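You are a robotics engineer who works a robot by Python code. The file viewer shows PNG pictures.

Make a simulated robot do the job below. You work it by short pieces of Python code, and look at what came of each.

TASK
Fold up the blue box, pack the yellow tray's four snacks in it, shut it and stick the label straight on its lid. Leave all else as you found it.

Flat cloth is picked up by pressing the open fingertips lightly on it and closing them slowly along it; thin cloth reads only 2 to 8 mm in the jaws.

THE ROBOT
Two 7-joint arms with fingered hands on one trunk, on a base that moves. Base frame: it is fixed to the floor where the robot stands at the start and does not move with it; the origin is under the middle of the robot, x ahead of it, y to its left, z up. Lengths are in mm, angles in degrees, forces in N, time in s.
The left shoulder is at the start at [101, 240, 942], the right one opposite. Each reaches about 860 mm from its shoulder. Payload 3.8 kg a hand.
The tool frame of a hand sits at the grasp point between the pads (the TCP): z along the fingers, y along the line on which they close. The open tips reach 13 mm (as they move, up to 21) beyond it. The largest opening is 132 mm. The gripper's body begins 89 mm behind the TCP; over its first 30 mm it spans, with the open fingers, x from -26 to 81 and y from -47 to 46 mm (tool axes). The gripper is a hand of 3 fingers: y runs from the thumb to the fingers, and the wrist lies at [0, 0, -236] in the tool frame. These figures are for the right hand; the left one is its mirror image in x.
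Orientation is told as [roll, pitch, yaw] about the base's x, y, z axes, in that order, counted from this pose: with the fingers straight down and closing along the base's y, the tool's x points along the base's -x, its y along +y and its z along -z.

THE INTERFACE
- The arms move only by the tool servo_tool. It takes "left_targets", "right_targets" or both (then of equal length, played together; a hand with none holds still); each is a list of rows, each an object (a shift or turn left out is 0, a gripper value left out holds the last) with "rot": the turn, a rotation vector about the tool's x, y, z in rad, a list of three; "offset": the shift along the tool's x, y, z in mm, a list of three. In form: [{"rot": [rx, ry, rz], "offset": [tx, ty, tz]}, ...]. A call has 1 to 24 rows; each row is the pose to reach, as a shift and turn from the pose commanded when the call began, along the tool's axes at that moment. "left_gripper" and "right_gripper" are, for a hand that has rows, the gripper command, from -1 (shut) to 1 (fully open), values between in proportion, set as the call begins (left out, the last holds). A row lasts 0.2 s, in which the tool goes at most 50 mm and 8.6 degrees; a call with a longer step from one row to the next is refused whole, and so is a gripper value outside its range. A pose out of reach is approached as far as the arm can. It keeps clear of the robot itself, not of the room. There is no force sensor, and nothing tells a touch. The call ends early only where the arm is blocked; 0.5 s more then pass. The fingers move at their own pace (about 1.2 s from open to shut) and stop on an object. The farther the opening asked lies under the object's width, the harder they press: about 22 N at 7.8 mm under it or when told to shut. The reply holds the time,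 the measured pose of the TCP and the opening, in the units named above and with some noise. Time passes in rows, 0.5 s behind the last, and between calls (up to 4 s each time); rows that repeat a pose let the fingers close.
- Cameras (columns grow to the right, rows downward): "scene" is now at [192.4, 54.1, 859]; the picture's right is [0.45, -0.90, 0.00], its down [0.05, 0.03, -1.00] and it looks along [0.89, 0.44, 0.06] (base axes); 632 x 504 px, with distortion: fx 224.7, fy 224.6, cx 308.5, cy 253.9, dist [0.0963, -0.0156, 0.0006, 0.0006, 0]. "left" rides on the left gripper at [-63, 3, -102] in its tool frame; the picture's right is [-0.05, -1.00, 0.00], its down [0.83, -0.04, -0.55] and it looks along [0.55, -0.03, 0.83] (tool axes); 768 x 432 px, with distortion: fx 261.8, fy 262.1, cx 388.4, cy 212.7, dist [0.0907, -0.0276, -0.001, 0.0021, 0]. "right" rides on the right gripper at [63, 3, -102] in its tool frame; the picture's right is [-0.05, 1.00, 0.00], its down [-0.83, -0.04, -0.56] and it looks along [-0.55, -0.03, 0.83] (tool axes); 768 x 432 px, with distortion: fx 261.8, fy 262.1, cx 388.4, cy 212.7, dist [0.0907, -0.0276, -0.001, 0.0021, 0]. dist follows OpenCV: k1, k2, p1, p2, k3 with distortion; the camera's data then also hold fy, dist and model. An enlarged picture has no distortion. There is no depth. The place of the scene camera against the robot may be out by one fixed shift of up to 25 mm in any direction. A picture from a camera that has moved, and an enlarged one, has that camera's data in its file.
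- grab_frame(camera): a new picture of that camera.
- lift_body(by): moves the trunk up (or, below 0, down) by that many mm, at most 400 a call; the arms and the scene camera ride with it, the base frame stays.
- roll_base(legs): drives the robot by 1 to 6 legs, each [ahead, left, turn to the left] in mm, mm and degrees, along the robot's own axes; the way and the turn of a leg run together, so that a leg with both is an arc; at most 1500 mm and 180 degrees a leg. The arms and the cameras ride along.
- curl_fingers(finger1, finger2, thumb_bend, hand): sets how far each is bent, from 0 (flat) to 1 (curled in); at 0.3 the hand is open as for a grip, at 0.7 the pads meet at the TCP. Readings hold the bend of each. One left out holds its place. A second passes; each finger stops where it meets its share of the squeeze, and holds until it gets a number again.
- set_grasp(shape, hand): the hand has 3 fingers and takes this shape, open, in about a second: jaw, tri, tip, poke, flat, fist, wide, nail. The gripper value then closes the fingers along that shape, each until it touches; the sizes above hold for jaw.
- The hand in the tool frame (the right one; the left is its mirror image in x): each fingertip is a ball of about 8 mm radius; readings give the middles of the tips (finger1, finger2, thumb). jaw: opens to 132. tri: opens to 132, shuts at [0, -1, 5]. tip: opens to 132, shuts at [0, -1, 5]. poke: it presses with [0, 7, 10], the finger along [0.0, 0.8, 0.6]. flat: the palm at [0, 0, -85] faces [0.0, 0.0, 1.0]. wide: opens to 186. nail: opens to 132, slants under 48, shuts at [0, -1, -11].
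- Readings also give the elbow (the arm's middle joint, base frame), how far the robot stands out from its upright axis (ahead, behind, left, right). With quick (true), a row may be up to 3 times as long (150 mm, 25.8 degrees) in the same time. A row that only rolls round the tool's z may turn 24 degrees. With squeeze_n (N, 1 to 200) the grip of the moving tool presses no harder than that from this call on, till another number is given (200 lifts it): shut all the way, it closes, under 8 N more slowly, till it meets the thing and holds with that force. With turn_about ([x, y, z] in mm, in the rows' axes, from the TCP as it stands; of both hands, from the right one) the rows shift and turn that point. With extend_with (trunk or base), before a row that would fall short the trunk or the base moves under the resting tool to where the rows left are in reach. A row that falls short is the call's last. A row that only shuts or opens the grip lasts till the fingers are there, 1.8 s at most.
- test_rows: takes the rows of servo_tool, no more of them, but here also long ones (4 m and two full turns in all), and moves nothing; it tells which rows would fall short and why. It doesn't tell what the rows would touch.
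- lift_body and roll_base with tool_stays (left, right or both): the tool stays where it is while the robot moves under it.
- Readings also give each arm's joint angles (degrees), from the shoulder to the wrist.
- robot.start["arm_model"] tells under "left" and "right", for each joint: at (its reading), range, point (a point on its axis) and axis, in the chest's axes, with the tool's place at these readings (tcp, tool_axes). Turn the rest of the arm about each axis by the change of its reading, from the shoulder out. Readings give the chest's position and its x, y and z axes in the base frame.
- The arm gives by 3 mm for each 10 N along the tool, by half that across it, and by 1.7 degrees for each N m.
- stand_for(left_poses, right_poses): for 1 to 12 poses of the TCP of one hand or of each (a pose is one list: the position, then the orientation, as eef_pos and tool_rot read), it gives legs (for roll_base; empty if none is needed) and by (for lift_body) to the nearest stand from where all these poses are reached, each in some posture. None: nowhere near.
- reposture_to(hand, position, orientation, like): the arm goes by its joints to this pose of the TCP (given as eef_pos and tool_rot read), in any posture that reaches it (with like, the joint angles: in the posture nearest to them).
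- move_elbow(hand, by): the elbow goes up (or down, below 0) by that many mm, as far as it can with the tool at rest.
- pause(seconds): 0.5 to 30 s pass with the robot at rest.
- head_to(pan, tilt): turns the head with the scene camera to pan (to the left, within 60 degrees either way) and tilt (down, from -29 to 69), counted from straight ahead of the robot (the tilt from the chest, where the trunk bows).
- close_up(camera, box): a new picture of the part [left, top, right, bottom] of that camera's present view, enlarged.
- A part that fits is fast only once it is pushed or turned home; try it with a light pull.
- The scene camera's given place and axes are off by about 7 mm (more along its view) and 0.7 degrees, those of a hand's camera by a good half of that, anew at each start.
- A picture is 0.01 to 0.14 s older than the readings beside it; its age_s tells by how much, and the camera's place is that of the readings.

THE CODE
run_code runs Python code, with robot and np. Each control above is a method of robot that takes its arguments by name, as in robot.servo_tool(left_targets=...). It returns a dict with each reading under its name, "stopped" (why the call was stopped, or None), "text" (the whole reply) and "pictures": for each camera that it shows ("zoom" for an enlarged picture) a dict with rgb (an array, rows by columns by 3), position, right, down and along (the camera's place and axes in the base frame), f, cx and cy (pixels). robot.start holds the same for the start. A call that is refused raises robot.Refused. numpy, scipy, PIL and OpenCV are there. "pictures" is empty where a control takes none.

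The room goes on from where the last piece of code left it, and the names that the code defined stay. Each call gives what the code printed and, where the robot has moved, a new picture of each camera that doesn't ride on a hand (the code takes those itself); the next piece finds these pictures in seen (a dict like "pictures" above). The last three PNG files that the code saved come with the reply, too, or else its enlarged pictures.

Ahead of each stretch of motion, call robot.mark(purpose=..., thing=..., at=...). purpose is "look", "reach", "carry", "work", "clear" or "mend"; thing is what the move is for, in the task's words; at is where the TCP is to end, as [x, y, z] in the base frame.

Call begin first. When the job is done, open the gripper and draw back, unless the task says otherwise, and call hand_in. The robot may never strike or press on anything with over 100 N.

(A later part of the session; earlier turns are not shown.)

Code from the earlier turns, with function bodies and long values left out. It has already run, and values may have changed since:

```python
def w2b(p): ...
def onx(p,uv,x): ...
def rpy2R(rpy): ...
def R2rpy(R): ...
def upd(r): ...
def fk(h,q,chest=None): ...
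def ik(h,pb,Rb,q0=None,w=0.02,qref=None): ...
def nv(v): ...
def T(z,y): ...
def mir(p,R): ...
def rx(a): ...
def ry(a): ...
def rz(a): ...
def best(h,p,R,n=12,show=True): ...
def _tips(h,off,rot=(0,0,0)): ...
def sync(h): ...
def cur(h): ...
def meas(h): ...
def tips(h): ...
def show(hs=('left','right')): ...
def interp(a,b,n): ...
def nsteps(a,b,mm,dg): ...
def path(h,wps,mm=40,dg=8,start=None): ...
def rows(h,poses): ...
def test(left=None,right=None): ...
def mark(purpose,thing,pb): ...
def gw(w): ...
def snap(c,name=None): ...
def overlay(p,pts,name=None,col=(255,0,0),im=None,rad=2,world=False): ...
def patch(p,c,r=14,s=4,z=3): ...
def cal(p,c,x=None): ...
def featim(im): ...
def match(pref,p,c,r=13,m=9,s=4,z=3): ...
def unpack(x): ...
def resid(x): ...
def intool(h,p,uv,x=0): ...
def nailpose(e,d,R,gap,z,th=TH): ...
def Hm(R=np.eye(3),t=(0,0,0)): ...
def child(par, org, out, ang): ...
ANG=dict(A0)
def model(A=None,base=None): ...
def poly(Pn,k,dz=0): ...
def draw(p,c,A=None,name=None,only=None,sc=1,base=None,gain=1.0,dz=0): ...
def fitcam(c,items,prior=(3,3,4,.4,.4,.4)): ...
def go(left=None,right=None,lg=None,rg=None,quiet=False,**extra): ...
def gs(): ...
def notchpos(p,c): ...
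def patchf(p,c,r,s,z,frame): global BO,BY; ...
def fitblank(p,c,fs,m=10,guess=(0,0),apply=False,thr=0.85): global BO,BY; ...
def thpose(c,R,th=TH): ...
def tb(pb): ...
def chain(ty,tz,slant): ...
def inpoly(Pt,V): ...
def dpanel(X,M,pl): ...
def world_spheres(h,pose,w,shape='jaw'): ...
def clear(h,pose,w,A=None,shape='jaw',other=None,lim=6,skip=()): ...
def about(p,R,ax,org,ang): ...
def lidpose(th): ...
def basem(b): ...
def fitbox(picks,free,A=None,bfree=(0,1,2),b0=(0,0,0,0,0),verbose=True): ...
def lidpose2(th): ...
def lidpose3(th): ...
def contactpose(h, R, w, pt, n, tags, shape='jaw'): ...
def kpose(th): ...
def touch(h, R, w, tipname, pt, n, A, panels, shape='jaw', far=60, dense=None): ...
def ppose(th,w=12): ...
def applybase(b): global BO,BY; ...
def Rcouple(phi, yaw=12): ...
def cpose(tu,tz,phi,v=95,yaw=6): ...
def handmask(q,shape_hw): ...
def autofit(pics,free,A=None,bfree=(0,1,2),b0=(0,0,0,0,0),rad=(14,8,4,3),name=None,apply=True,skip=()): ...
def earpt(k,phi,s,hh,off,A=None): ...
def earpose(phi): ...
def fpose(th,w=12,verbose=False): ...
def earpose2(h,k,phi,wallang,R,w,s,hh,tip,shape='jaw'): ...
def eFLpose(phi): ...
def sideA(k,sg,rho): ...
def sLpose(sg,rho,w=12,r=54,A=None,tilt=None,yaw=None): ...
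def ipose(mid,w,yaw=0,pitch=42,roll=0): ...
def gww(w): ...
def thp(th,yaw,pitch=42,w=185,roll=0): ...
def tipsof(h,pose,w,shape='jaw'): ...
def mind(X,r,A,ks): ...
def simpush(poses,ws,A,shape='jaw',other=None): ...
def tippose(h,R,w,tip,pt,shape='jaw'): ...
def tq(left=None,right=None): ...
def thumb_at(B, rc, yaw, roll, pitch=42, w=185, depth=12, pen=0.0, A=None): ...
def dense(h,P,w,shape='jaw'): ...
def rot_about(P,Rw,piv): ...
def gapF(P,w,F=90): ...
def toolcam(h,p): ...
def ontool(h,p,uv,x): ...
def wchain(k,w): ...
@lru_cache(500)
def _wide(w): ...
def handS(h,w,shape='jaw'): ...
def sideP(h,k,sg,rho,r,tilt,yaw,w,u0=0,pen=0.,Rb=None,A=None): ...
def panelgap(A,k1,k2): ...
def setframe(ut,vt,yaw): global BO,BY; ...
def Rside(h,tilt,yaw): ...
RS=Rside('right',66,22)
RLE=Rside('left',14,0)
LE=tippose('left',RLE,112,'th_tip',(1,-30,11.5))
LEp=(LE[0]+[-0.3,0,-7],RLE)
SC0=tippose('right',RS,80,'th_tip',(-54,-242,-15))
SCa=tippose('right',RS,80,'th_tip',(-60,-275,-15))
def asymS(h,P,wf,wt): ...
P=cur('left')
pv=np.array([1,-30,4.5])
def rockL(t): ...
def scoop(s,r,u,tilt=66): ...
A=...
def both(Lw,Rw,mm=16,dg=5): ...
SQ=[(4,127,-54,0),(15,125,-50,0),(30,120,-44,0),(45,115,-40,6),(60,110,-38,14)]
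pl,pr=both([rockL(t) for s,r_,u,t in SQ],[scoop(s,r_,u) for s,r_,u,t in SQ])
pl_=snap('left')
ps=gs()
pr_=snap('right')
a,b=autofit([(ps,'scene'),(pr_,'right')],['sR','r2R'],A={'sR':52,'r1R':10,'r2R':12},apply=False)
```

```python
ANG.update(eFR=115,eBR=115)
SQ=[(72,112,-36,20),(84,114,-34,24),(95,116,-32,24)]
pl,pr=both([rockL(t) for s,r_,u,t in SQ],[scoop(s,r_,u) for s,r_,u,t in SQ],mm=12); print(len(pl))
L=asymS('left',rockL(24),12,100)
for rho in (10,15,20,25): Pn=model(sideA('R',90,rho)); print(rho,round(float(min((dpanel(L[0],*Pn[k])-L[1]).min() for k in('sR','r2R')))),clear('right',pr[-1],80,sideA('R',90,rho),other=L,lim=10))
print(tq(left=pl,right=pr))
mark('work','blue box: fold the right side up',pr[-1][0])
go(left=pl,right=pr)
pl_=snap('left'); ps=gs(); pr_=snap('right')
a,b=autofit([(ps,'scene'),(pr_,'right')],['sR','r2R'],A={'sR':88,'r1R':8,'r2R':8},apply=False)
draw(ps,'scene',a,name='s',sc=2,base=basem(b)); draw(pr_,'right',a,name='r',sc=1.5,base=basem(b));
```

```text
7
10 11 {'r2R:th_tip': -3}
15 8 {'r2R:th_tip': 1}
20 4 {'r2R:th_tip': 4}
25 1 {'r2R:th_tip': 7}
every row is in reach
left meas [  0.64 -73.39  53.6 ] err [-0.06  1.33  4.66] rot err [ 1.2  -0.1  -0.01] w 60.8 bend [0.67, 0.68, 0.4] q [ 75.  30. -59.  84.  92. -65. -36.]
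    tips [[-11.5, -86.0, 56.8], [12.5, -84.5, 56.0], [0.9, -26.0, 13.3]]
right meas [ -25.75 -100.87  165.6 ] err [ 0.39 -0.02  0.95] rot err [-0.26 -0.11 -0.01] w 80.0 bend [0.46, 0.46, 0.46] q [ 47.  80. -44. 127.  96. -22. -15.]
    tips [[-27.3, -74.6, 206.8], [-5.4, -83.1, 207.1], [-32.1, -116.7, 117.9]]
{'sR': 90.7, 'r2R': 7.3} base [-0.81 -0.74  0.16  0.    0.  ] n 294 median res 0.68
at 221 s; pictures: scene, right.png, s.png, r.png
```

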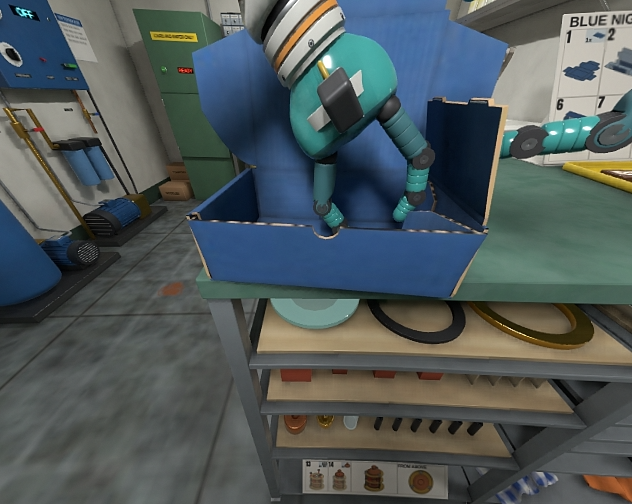

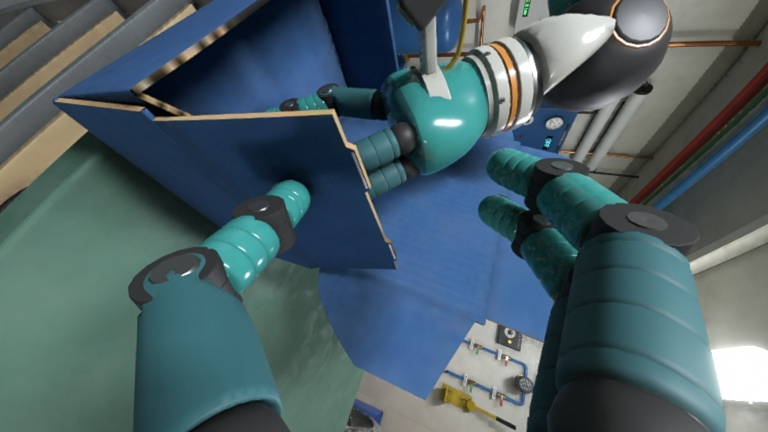

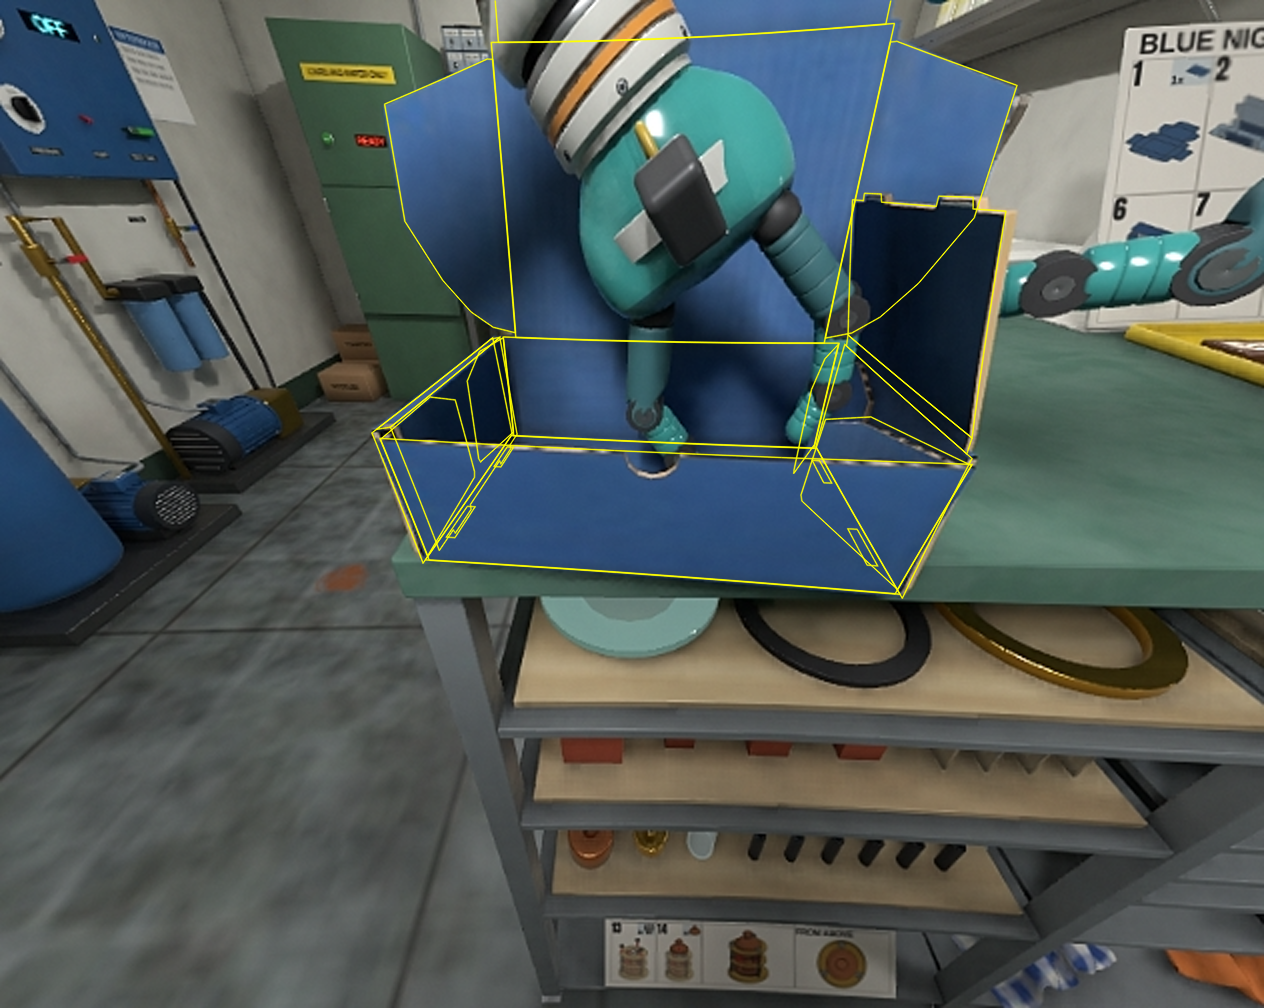

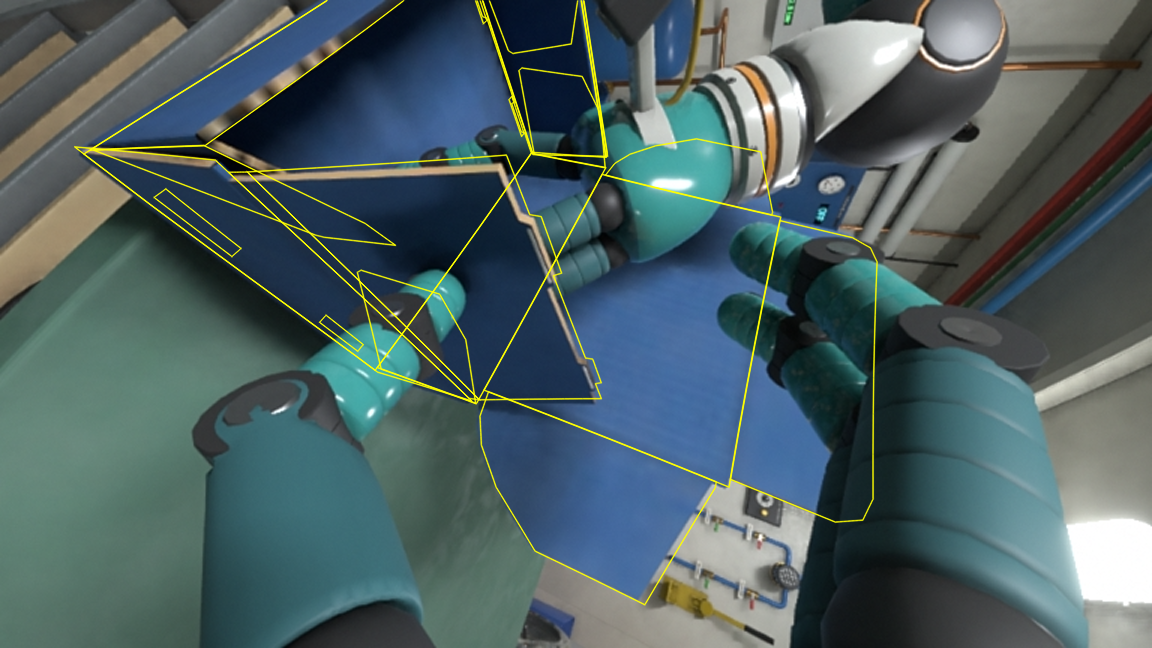

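```python
ANG.update(sideA('R',48,6)); ANG.update(eFR=82,eBR=82)
PRE,_=sideP('right','R',38,5,56,70,18,54)
W=[scoop(75,116,-32),scoop(55,118,-32),scoop(38,135,-28),((-16,-248,118),Rside('right',68,20)),PRE]
pr=path('right',W,mm=26)
for Q,w in zip(pr,np.interp(range(len(pr)),[0,8],[80,54])):
    print(Q[0].round(),round(w),clear('right',Q,w,lim=10,skip=('sR','r1R')),clear('right',Q,w,sideA('R',40,4),lim=3))
RLH=Rside('left',-6,0)
LH=tippose('left',RLH,100,'f',(0,48,10.5)); print(tipsof('left',LH,100),clear('left',LH,100,lim=15))
P=cur('left')
pl=path('left',[(P[0]+[0,6,42],Rside('left',34,0)),((0,10,106),Rside('left',14,0)),((0,100,100),Rside('left',-2,0)),(LH[0]+[0,0,45],RLH),(LH[0]+[0,0,6],RLH,20),(LH[0]+[0,0,-5.5],RLH,6)],mm=40)
for Q in pl:
    c=clear('left',Q,100,lim=8)
    if c: print('L',Q[0].round(),c)
print(len(pr),len(pl),tq(left=[P]*6+pl,right=pr))
TR=[(55,10,56,68,16),(72,16,56,63,12),(90,28,55,56,8),(90,50,53,44,4),(90,70,52,32,0),(90,90,52,22,0),(90,110,55,12,0),(90,125,61,4,0)]
oth=dense('left',LH,100); S3=[]
for sg,rho,r_,tilt,yaw in TR:
    Q,A=sideP('right','R',sg,rho,r_,tilt,yaw,54.5); S3.append(Q); print(sg,rho,Q[0].round(),{k:v for k,v in clear('right',Q,54.5,A,other=oth,lim=12).items() if 'r2R:f' not in k and 'e' != k[0]})
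print(tq(right=pr[::2]+[PRE]+S3))
```

```text
[ -26. -121.  161.] 80 {} {}
[ -26. -141.  158.] 77 {'r2R:th': -6} {}
[ -26. -159.  148.] 74 {'r2R:th': -10, 'r2R:th_tip': -3} {'r2R:th': -1}
[ -26. -177.  139.] 70 {'r2R:th': 1, 'r2R:th_tip': -9} {'r2R:th': -10, 'r2R:th_tip': -2}
[ -24. -195.  131.] 67 {'r2R:th_tip': 4} {'r2R:th': -3, 'r2R:th_tip': -9}
[ -22. -213.  123.] 64 {} {'r2R:th_tip': 1}
[ -19. -231.  121.] 60 {} {}
[ -16. -248.  118.] 57 {} {}
[ -12. -246.   94.] 54 {} {}
[  -9. -245.   70.] 54 {} {'r2R:f1_tip': -8, 'r2R:f2_tip': -1}
[  -5. -243.   46.] 54 {'table:th': -2, 'table:th_tip': 0} {'table:th': -2, 'table:th_tip': 0}
{'f1_tip': [-12.0, 48.0, 10.5], 'f2_tip': [12.0, 48.0, 10.5], 'th_tip': [0.0, 164.4, 22.7]} {'base:f1_tip': -1, 'base:f2_tip': -1, 'table:f1_tip': 3, 'table:f2_tip': 3}
L [  0. 105.  27.] {'base:f1_tip': 5, 'base:f2_tip': 5}
L [  0. 105.  21.] {'base:f1_tip': 0, 'base:f2_tip': 0, 'table:f1_tip': 3, 'table:f2_tip': 3}
L [  0. 105.  16.] {'base:f1_tip': -6, 'base:f2_tip': -6, 'table:f1_tip': -3, 'table:f2_tip': -3}
11 13 every row is in reach
55 10 [  -5. -211.   81.] {}
72 16 [  -4. -172.  103.] {}
90 28 [  -3. -120.  107.] {'sR:th_tip': 11, 'r1R:th_tip': 11}
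90 50 [  -2. -107.  100.] {'sR:th_tip': 4, 'r1R:th_tip': 4, 'r2R:th_tip': 10}
90 70 [  0. -98.  91.] {'sR:th_tip': 1, 'r1R:th_tip': 3, 'r2R:th_tip': 9}
90 90 [ -0. -93.  79.] {'sR:th_tip': -1, 'r1R:th_tip': 7}
90 110 [ -0. -90.  65.] {'sR:th': 12, 'sR:th_tip': -1, 'r1R:th_tip': 12}
90 125 [ -0. -89.  51.] {'sR:th': 10, 'sR:th_tip': 0}
every row is in reach
at 221 s; pictures: scene
```

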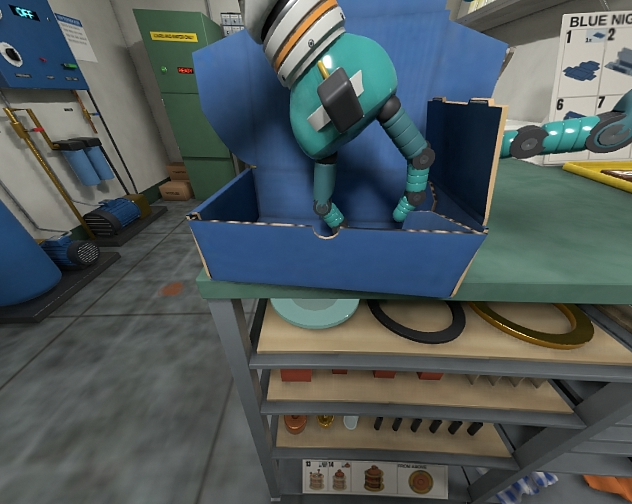

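```python
W=[scoop(75,116,-32),scoop(55,118,-32),scoop(38,135,-28),((-14,-262,112),Rside('right',68,20))]
pr=path('right',W,mm=26)
mark('reach','blue box: right side panel',pr[-1][0])
go(left=[cur('left')],right=pr,lg=gw(100),rg=gww(54))
pl_=snap('left'); ps=gs(); pr_=snap('right')
a,b=autofit([(ps,'scene'),(pr_,'right'),(pl_,'left')],['sR','r2R'],A={'sR':48,'r1R':3,'r2R':3},apply=False)
draw(pl_,'left',a,name='l',sc=1.5,gain=1.3,base=basem(b)); draw(ps,'scene',a,name='s',sc=2,base=basem(b)); draw(pr_,'right',a,name='r',sc=1.5,base=basem(b));
```

```text
left meas [  2.39 -75.91  60.3 ] err [ 1.69 -1.18 11.36] rot err [ 1.   -0.5  -0.11] w 108.0 bend [0.4, 0.4, 0.34] q [ 75.  30. -59.  83.  93. -65. -36.]
    tips [[-10.1, -125.7, 90.7], [14.3, -125.0, 90.3], [3.3, -25.8, 14.7]]
right meas [ -13.98 -260.96  112.2 ] err [0.02 1.04 0.2 ] rot err [ 0.19 -0.07 -0.11] w 53.3 bend [0.54, 0.54, 0.54] q [ 10.  78. -11. 107. 139. -44. -73.]
    tips [[-19.2, -240.9, 142.0], [3.4, -248.2, 142.9], [-17.2, -270.8, 77.2]]
{'sR': 39.8, 'r2R': 1.6} base [-1.95 -0.42 -0.76  0.    0.  ] n 399 median res 0.71
at 224 s; pictures: scene, l.png, s.png, r.png
```

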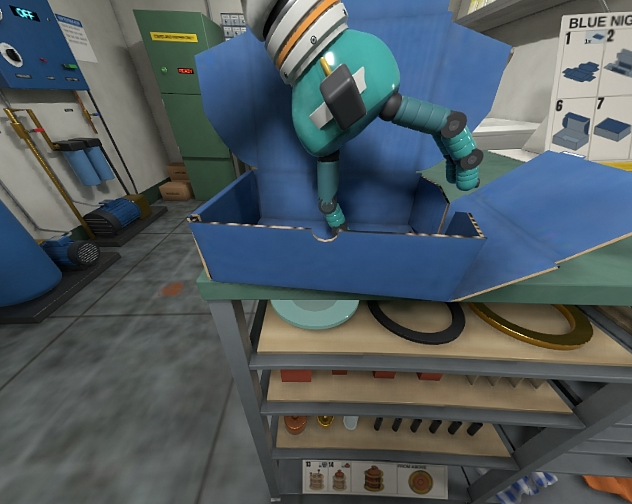

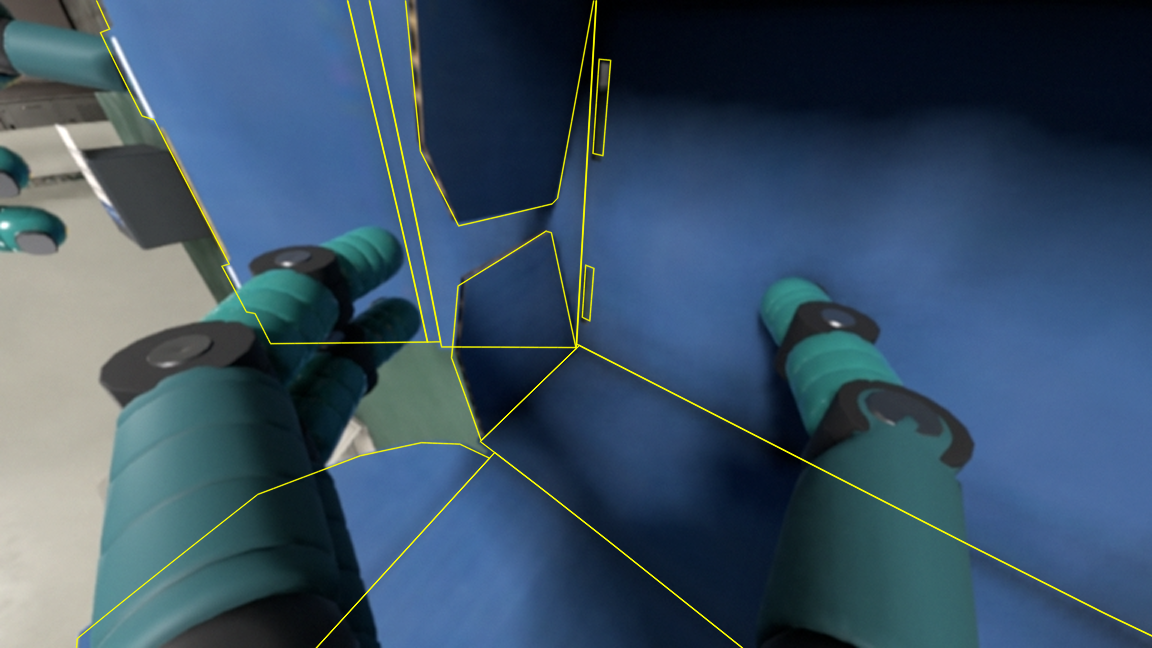

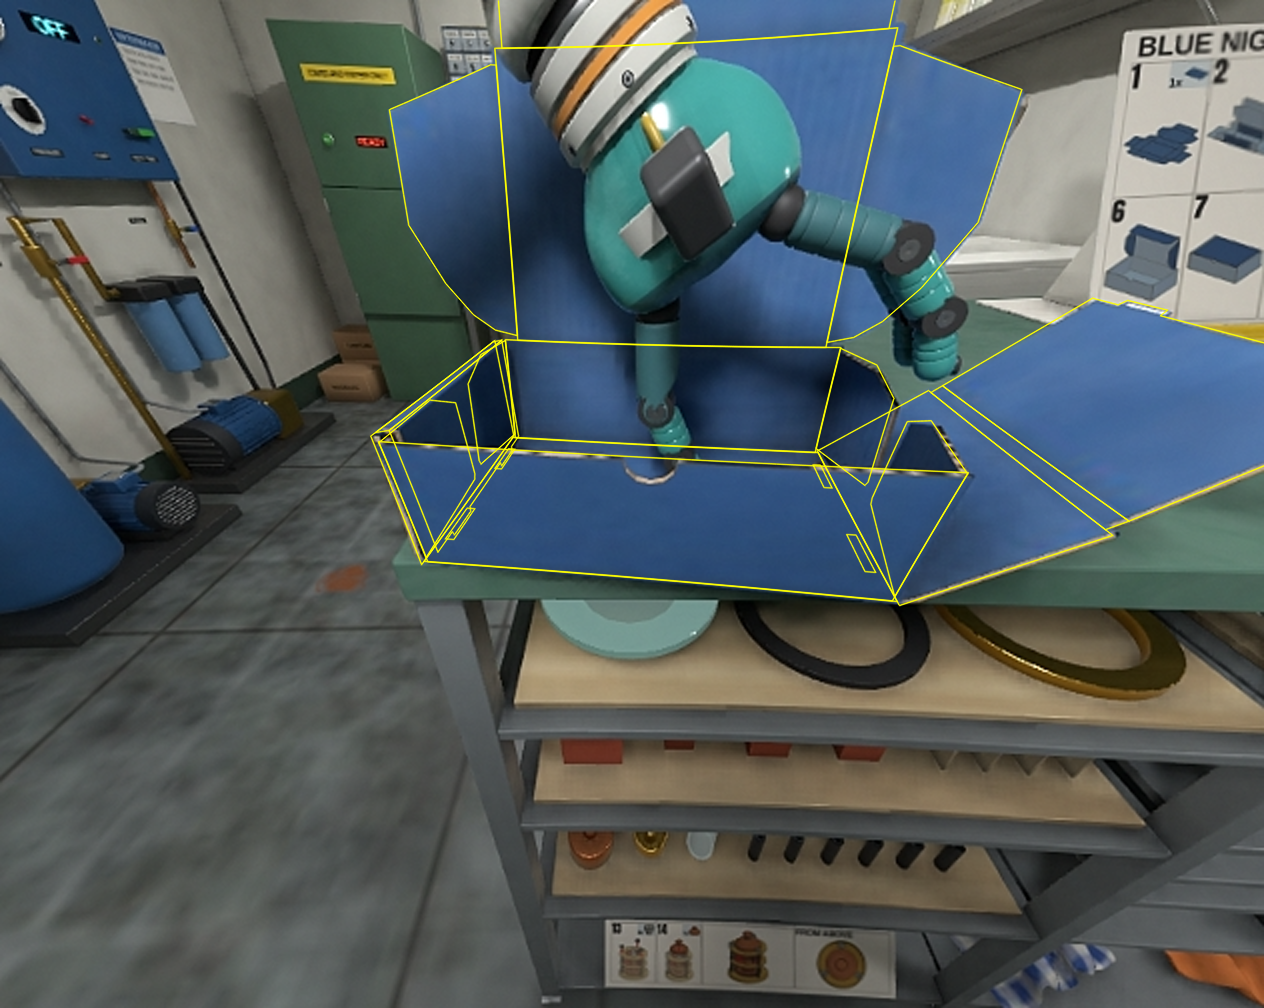

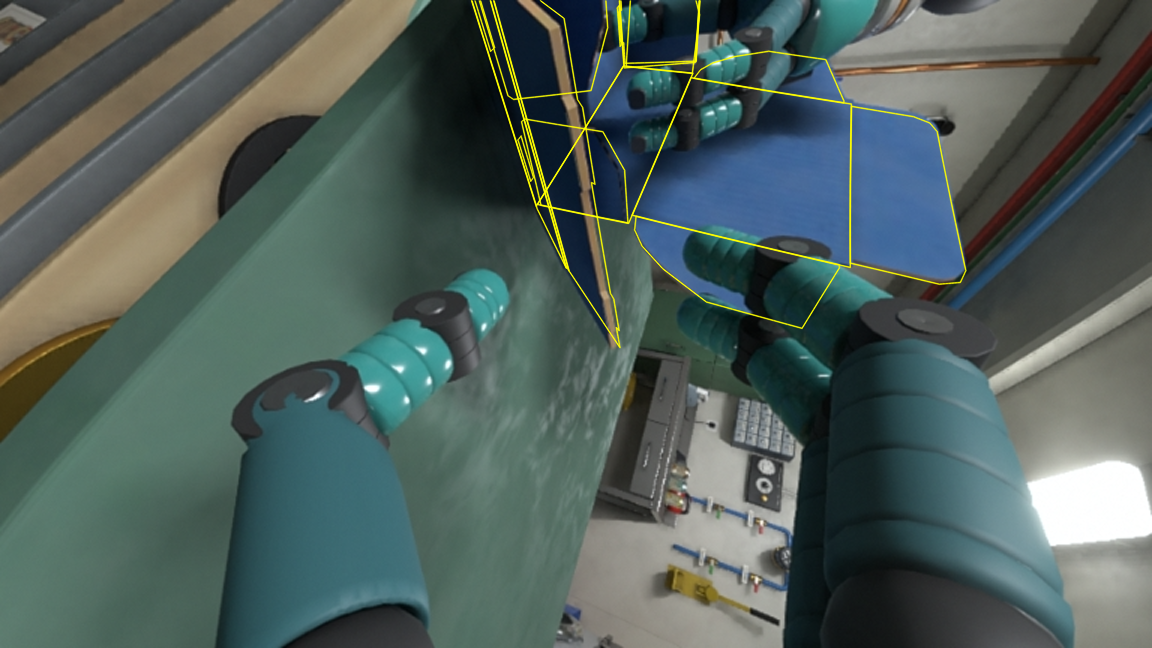

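```python
applybase(b); ANG.update(a)
def fingpose(sg,rho,r,tilt,yaw,w=54,gap=0):
    Q,A=sideP('right','R',sg,rho,r,tilt,yaw,w,pen=-gap); X,rr,tag=dense('right',Q,w); m=np.char.startswith(tag,'f'); M,pl=model(A)['r2R']; d=dpanel(X[m],M,pl)-rr[m]; i=d.argmin()
    return Q,A,str(tag[m][i]),((X[m][i]-M[:3,3])@M[:3,:3]).round()
for tilt in (66,72,78):
    for r_ in (58,62):
        Q,A,t,loc=fingpose(40,4.6,r_,tilt,14,gap=4); print(tilt,r_,Q[0].round(),t,loc,tipsof('right',Q,54)['f1_tip'],clear('right',Q,54,A,lim=10))
```

```text
box in table frame [-116.47  188.88    0.  ] -6.4
66 58 [  -4. -247.   50.] f1_tip [ 72. -14. -14.] [-11.6, -226.2, 79.9] {'r2R:f1': 4, 'r2R:f1_tip': 4, 'r2R:f2': 10, 'r2R:f2_tip': 9, 'table:th': 5, 'table:th_tip': 5}
66 62 [  -4. -249.   53.] f1_tip [ 71. -13. -14.] [-11.6, -228.5, 83.2] {'r2R:f1': 6, 'r2R:f1_tip': 4, 'r2R:f2_tip': 9, 'table:th': 8, 'table:th_tip': 9}
72 58 [  -4. -243.   49.] f1_tip [ 72. -14. -14.] [-11.6, -224.9, 81.1] {'r2R:f1': 5, 'r2R:f1_tip': 4, 'r2R:f2_tip': 8, 'table:th': -1, 'table:th_tip': 2}
72 62 [  -4. -245.   52.] f1_tip [ 71. -14. -14.] [-11.6, -227.6, 84.1] {'r2R:f1': 7, 'r2R:f1_tip': 4, 'r2R:f2_tip': 8, 'table:th': 2, 'table:th_tip': 5}
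78 58 [  -3. -239.   49.] f1_tip [ 56. -12. -13.] [-11.6, -224.2, 81.8] {'r2R:f1': 6, 'r2R:f1_tip': 4, 'r2R:f2_tip': 8, 'table:th': -8, 'table:th_tip': -2}
78 62 [  -3. -242.   51.] f1_tip [ 60. -12. -13.] [-11.6, -227.1, 84.7] {'r2R:f1': 8, 'r2R:f1_tip': 4, 'r2R:f2_tip': 8, 'table:th': -5, 'table:th_tip': 1}
at 224 s; pictures: none, as the robot has not moved
```

```python
PRE,_,_,_=fingpose(40,4.6,62,64,14,gap=3)
pr=path('right',[((-10,-284,85),Rside('right',66,17)),((-5,-277,58),PRE[1]),PRE],mm=16)
for Q in pr:
    c=clear('right',Q,54,lim=7)
    if c: print('R',Q[0].round(),c)
P=cur('left')
pl=path('left',[(P[0]+[0,6,50],Rside('left',34,0)),((0,10,106),Rside('left',14,0)),((0,100,100),Rside('left',-2,0)),(LH[0]+[0,0,45],RLH),(LH[0]+[0,0,6],RLH,20),(LH[0]+[0,0,-5],RLH,6)],mm=42)
print(len(pr),len(pl),tq(left=pl,right=pr))
mark('reach','blue box: hold the base, right side panel',pl[-1][0])
go(left=pl,right=pr)
pl_=snap('left'); ps=gs(); pr_=snap('right')
a,b=autofit([(ps,'scene'),(pr_,'right')],['sR','r2R','front','back'],apply=False)
draw(ps,'scene',a,name='s',sc=2,base=basem(b)); draw(pr_,'right',a,name='r',sc=1.5,base=basem(b));
```

```text
R [  -5. -250.   54.] {'r2R:f1': 5, 'r2R:f1_tip': 2}
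7 13 every row is in reach
left meas [ -0.06 106.34  23.4 ] err [-0.06  1.15  7.16] rot err [-1.3  -0.4   0.14] w 100.5 bend [0.4, 0.4, 0.4] q [ 86.  38. -75.  87.  83. -88. -31.]
    tips [[-12.1, 49.5, 12.4], [11.4, 49.3, 12.3], [0.1, 165.4, 24.6]]
right meas [  -3.73 -249.31   54.8 ] err [1.   0.54 0.44] rot err [ 0.19 -0.05 -0.25] w 53.3 bend [0.54, 0.54, 0.54] q [ 18.  72. -20. 100. 132. -49. -76.]
    tips [[-10.5, -228.0, 83.4], [12.8, -232.8, 84.2], [-6.6, -261.7, 20.6]]
{'sR': 39.7, 'r2R': -0.6, 'front': 87.2, 'back': 81.9} base [-0.72  3.71 -0.28  0.    0.  ] n 310 median res 0.48
at 230 s; pictures: scene, right.png, s.png, r.png
```

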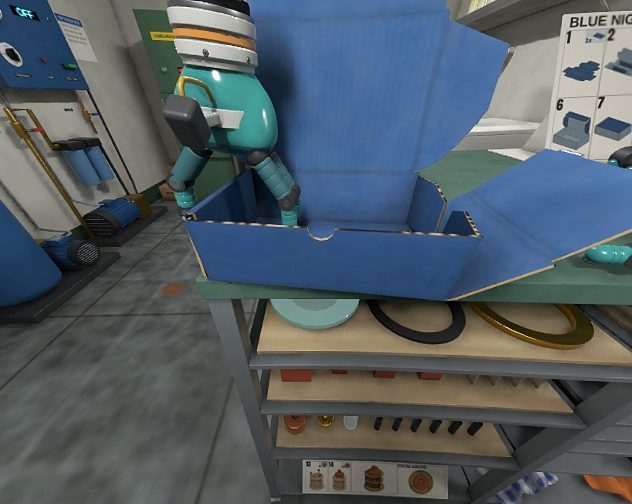

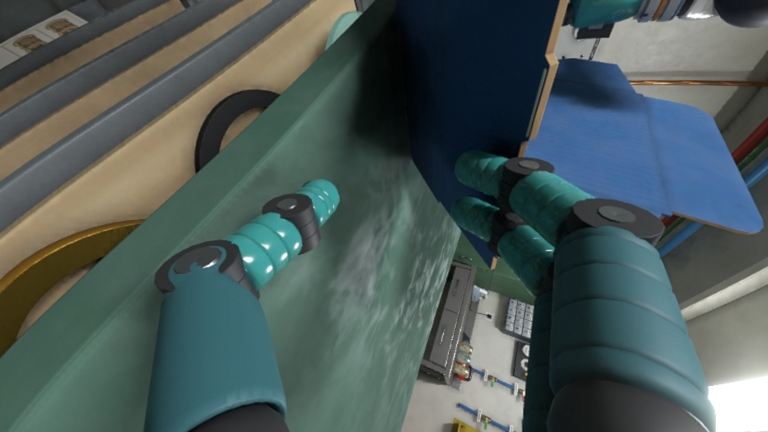

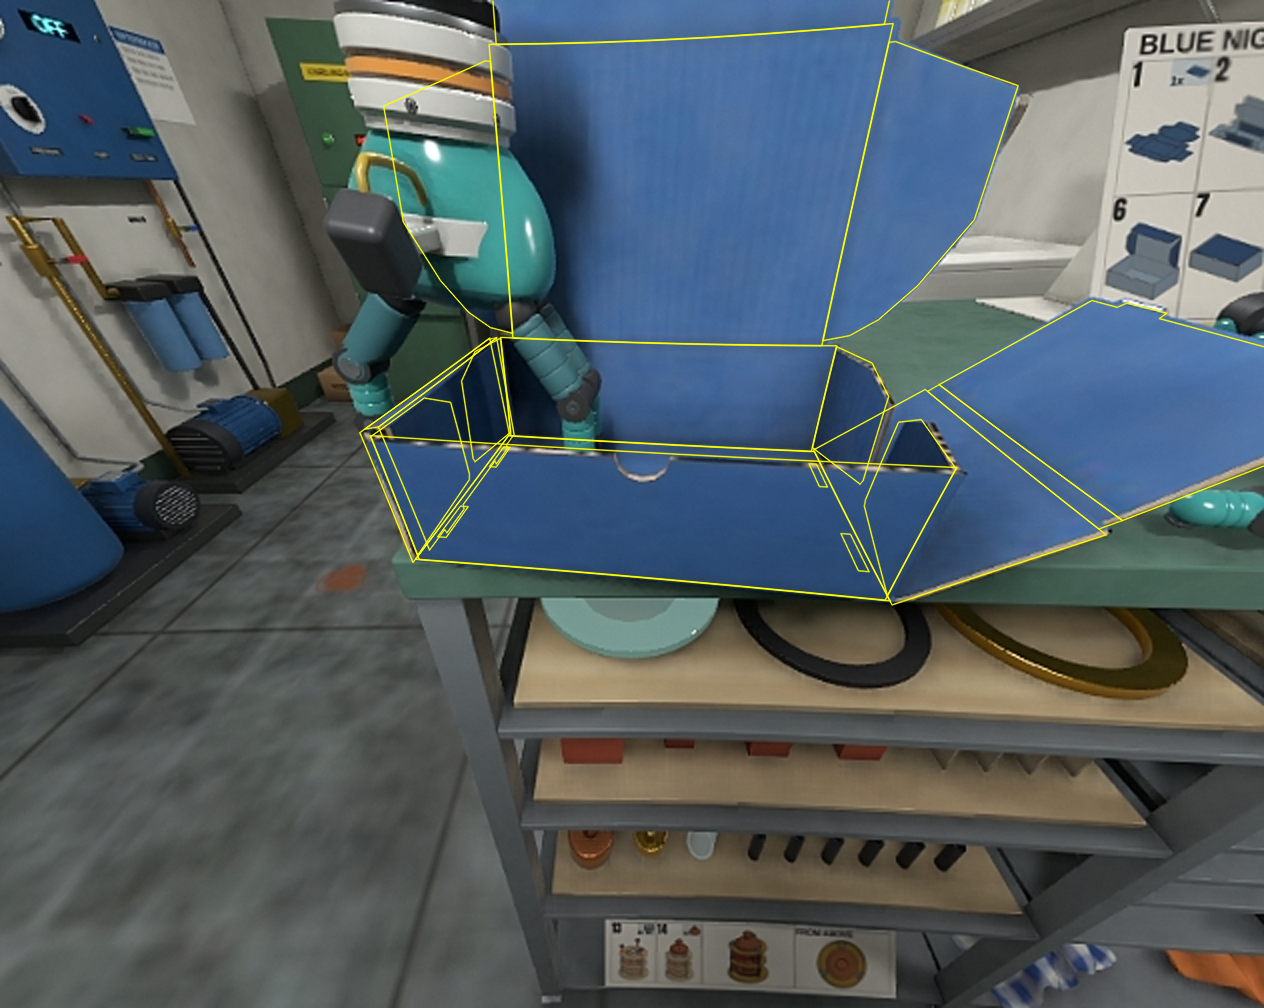

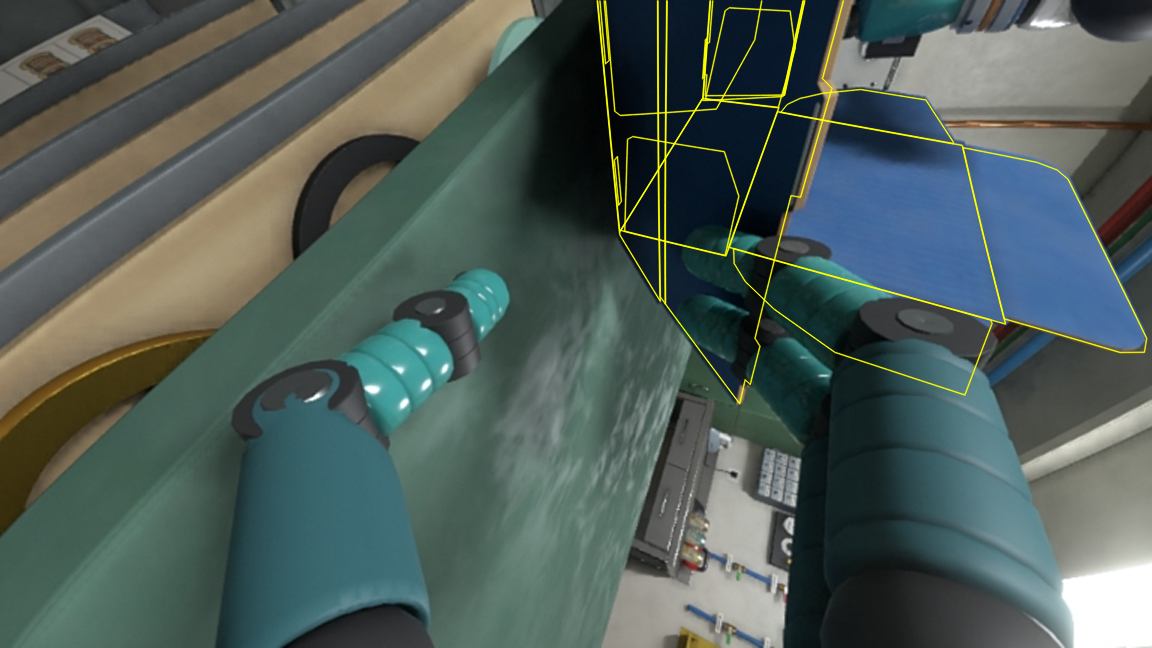

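```python
applybase(b); ANG.update(a); ANG.update(front=85.5)
S3=[sideP('right','R',sg,rho,r_,tilt,yaw,54)[0] for sg,rho,r_,tilt,yaw in [(42,4,59,65,14),(52,7,57,65,14),(63,11,56,63,13),(76,15,55,60,11)]]
pr=path('right',S3,mm=14,dg=5); print(len(pr),tq(right=pr))
mark('work','blue box: fold the right side up',pr[-1][0])
go(right=pr)
pl_=snap('left'); ps=gs(); pr_=snap('right')
a,b=autofit([(ps,'scene'),(pr_,'right')],['sR','r2R','front','back'],A={**sideA('R',76,15),'eFR':88,'eBR':88},apply=False)
draw(pl_,'left',a,name='l',sc=1.5,gain=1.3,base=basem(b)); draw(ps,'scene',a,name='s',sc=2,base=basem(b)); draw(pr_,'right',a,name='r',sc=1.5,base=basem(b));
```

```text
box in table frame [-116.77  192.65    0.  ] -6.7
10 every row is in reach
right meas [  -1.94 -164.87  106.  ] err [2.18 0.25 0.94] rot err [-0.1   0.02 -0.17] w 53.3 bend [0.54, 0.54, 0.54] q [ 36.  74. -32. 111. 120. -44. -52.]
    tips [[-10.2, -141.2, 134.3], [14.0, -145.4, 133.8], [-4.6, -179.9, 72.9]]
{'sR': 81.3, 'r2R': -1.1, 'front': 85.2, 'back': 82.3} base [ 0.29 -0.57  0.15  0.    0.  ] n 293 median res 0.49
at 232 s; pictures: scene, l.png, s.png, r.png
```

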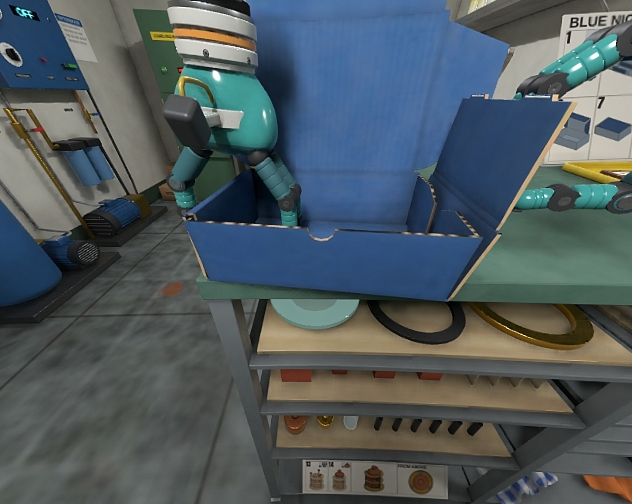

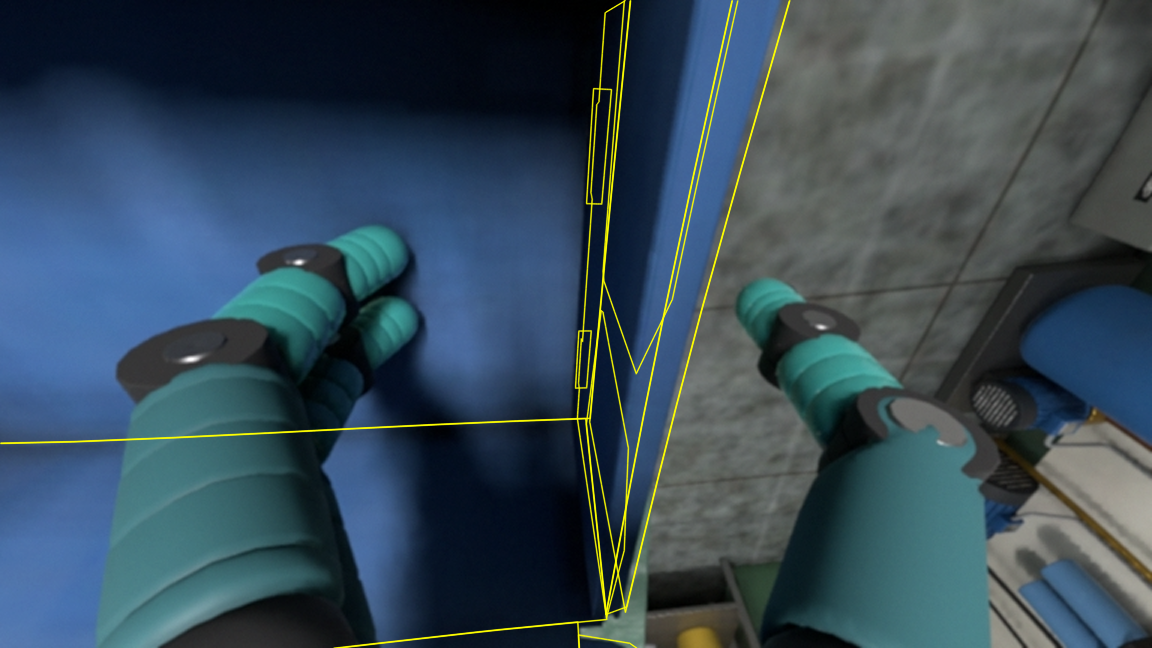

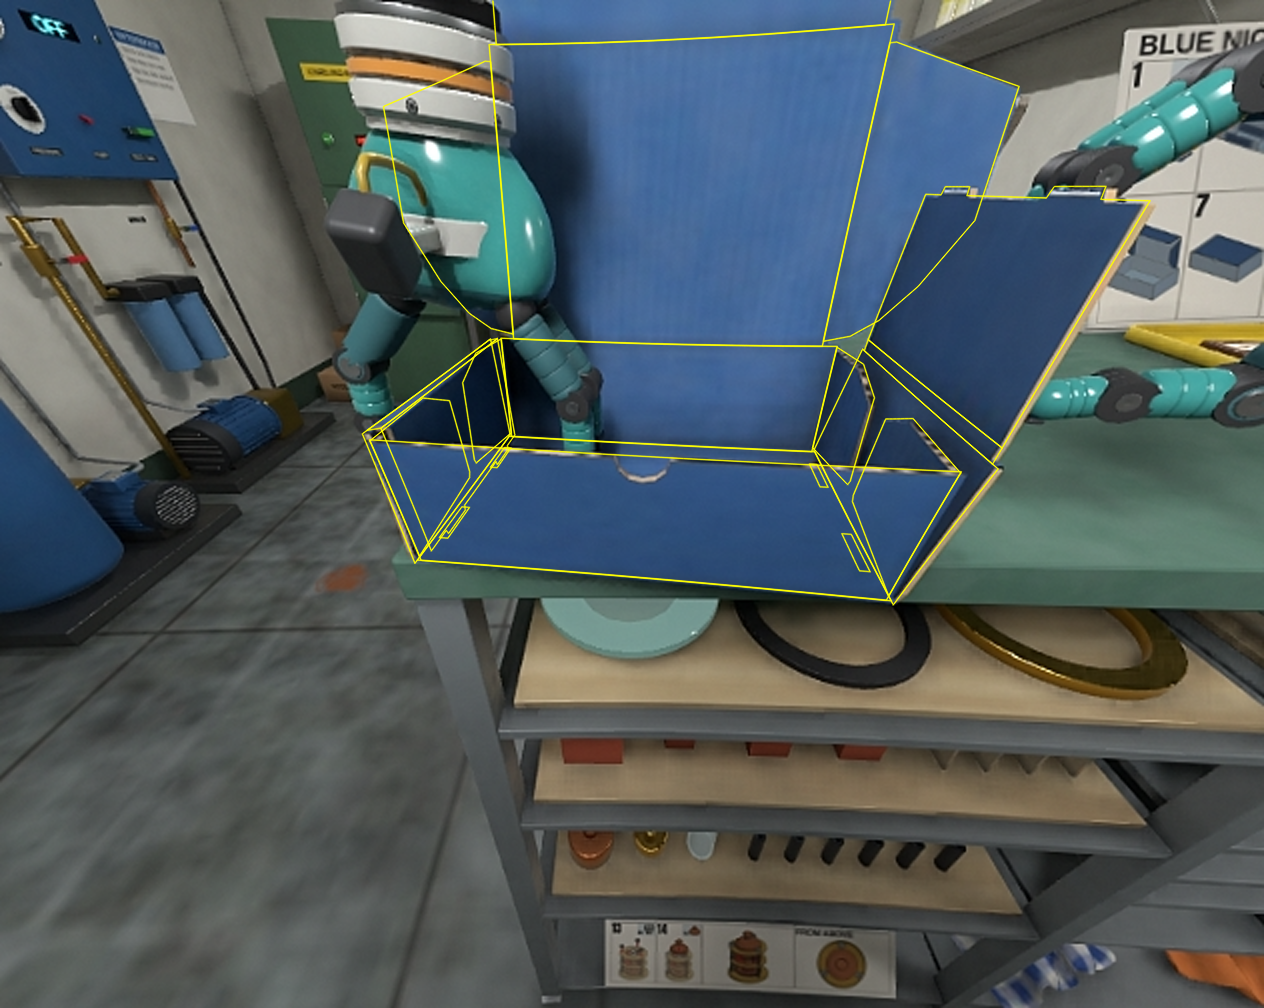

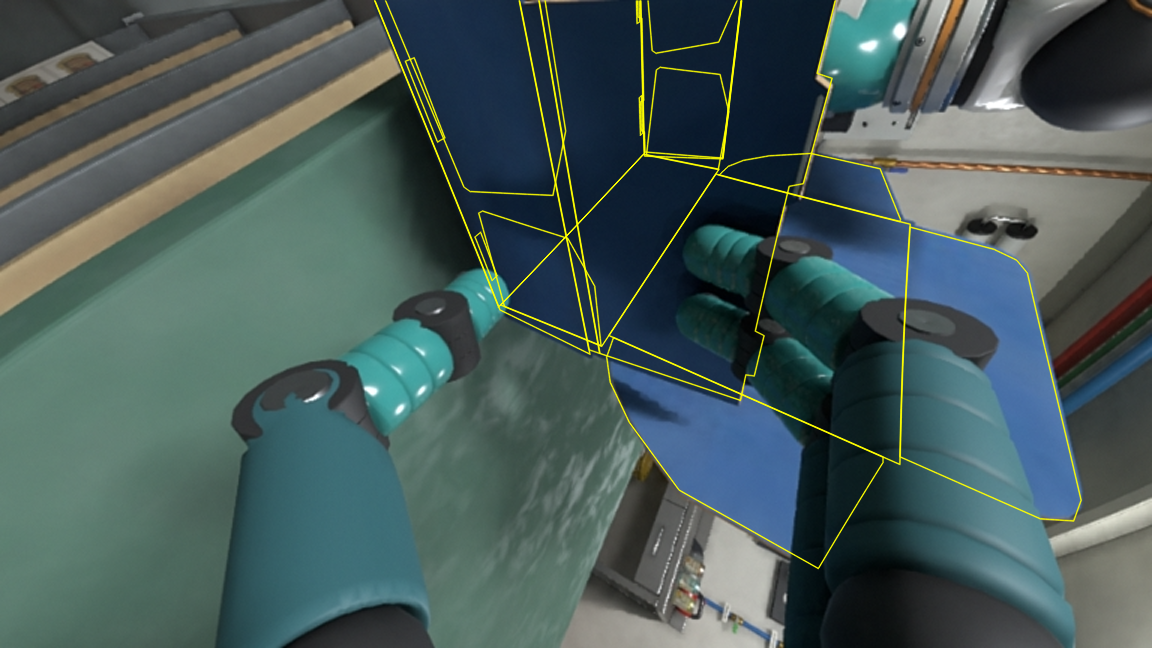

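```python
applybase(b); ANG.update(a)
TR=[(89,14,55,58,9),(90,30,55,54,7),(90,50,53,44,4),(90,70,52,32,0),(90,90,52,22,0),(90,110,55,12,0),(90,125,60,4,0)]
S3=[sideP('right','R',sg,rho,r_,tilt,yaw,53.5)[0] for sg,rho,r_,tilt,yaw in TR]; S3=[(P[0]+[-1,-0.5,-0.5],P[1]) for P in S3]
oth=dense('left',meas('left'),100)
print([min(clear('right',P,54,other=oth,lim=99,skip=list(model())+['table']).values()) for P in S3])
pr=path('right',S3,mm=12,dg=5); print(len(pr),tq(right=pr))
mark('work','blue box: roll the right inner wall over the ears',pr[-1][0])
go(right=pr); show(['left'])
pl_=snap('left'); ps=gs(); pr_=snap('right')
A=sideA('R',90,125)
draw(ps,'scene',A,name='s',sc=2); draw(pr_,'right',A,name='r',sc=1.5);
```

```text
box in table frame [-116.55  192.05    0.  ] -6.6
Traceback (most recent call last):
  File "code153", line 5, in <module>
    print([min(clear('right',P,54,other=oth,lim=99,skip=list(model())+['table']).values()) for P in S3])
           ~~~^^^^^^^^^^^^^^^^^^^^^^^^^^^^^^^^^^^^^^^^^^^^^^^^^^^^^^^^^^^^^^^^^^^^^^^^^^^^
ValueError: min() iterable argument is empty
at 232 s; pictures: none, as the robot has not moved
```

```python
print([min(clear('right',P,54,other=oth,lim=999,skip=list(model())+['table']).values()) for P in S3])
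pr=path('right',S3,mm=12,dg=5); print(len(pr),tq(right=pr))
mark('work','blue box: roll the right inner wall over the ears',pr[-1][0])
go(right=pr); show(['left'])
pl_=snap('left'); ps=gs(); pr_=snap('right')
A=sideA('R',90,125)
draw(ps,'scene',A,name='s',sc=2); draw(pr_,'right',A,name='r',sc=1.5);
```

```text
[146, 128, 108, 91, 79, 69, 60]
17 every row is in reach
right meas [ -1.09 -89.45  53.5 ] err [-0.09  0.82  2.07] rot err [-0.2  -0.2  -0.12] w 54.1 bend [0.54, 0.54, 0.53] q [ 82.  47. -68.  97.  86. -87. -17.]
    tips [[-13.7, -53.9, 51.3], [10.9, -54.0, 50.6], [-0.8, -125.4, 47.7]]
left meas [  0.08 103.72  23.2 ] err [-0.11  1.66  6.96] rot err [-1.1  -0.4   0.14] w 100.6 bend [0.4, 0.39, 0.4] q [ 86.  38. -75.  87.  83. -88. -31.]
    tips [[-11.8, 46.1, 13.0], [12.8, 44.9, 13.3], [0.1, 162.8, 24.7]]
at 236 s; pictures: scene, right.png, s.png, r.png
```

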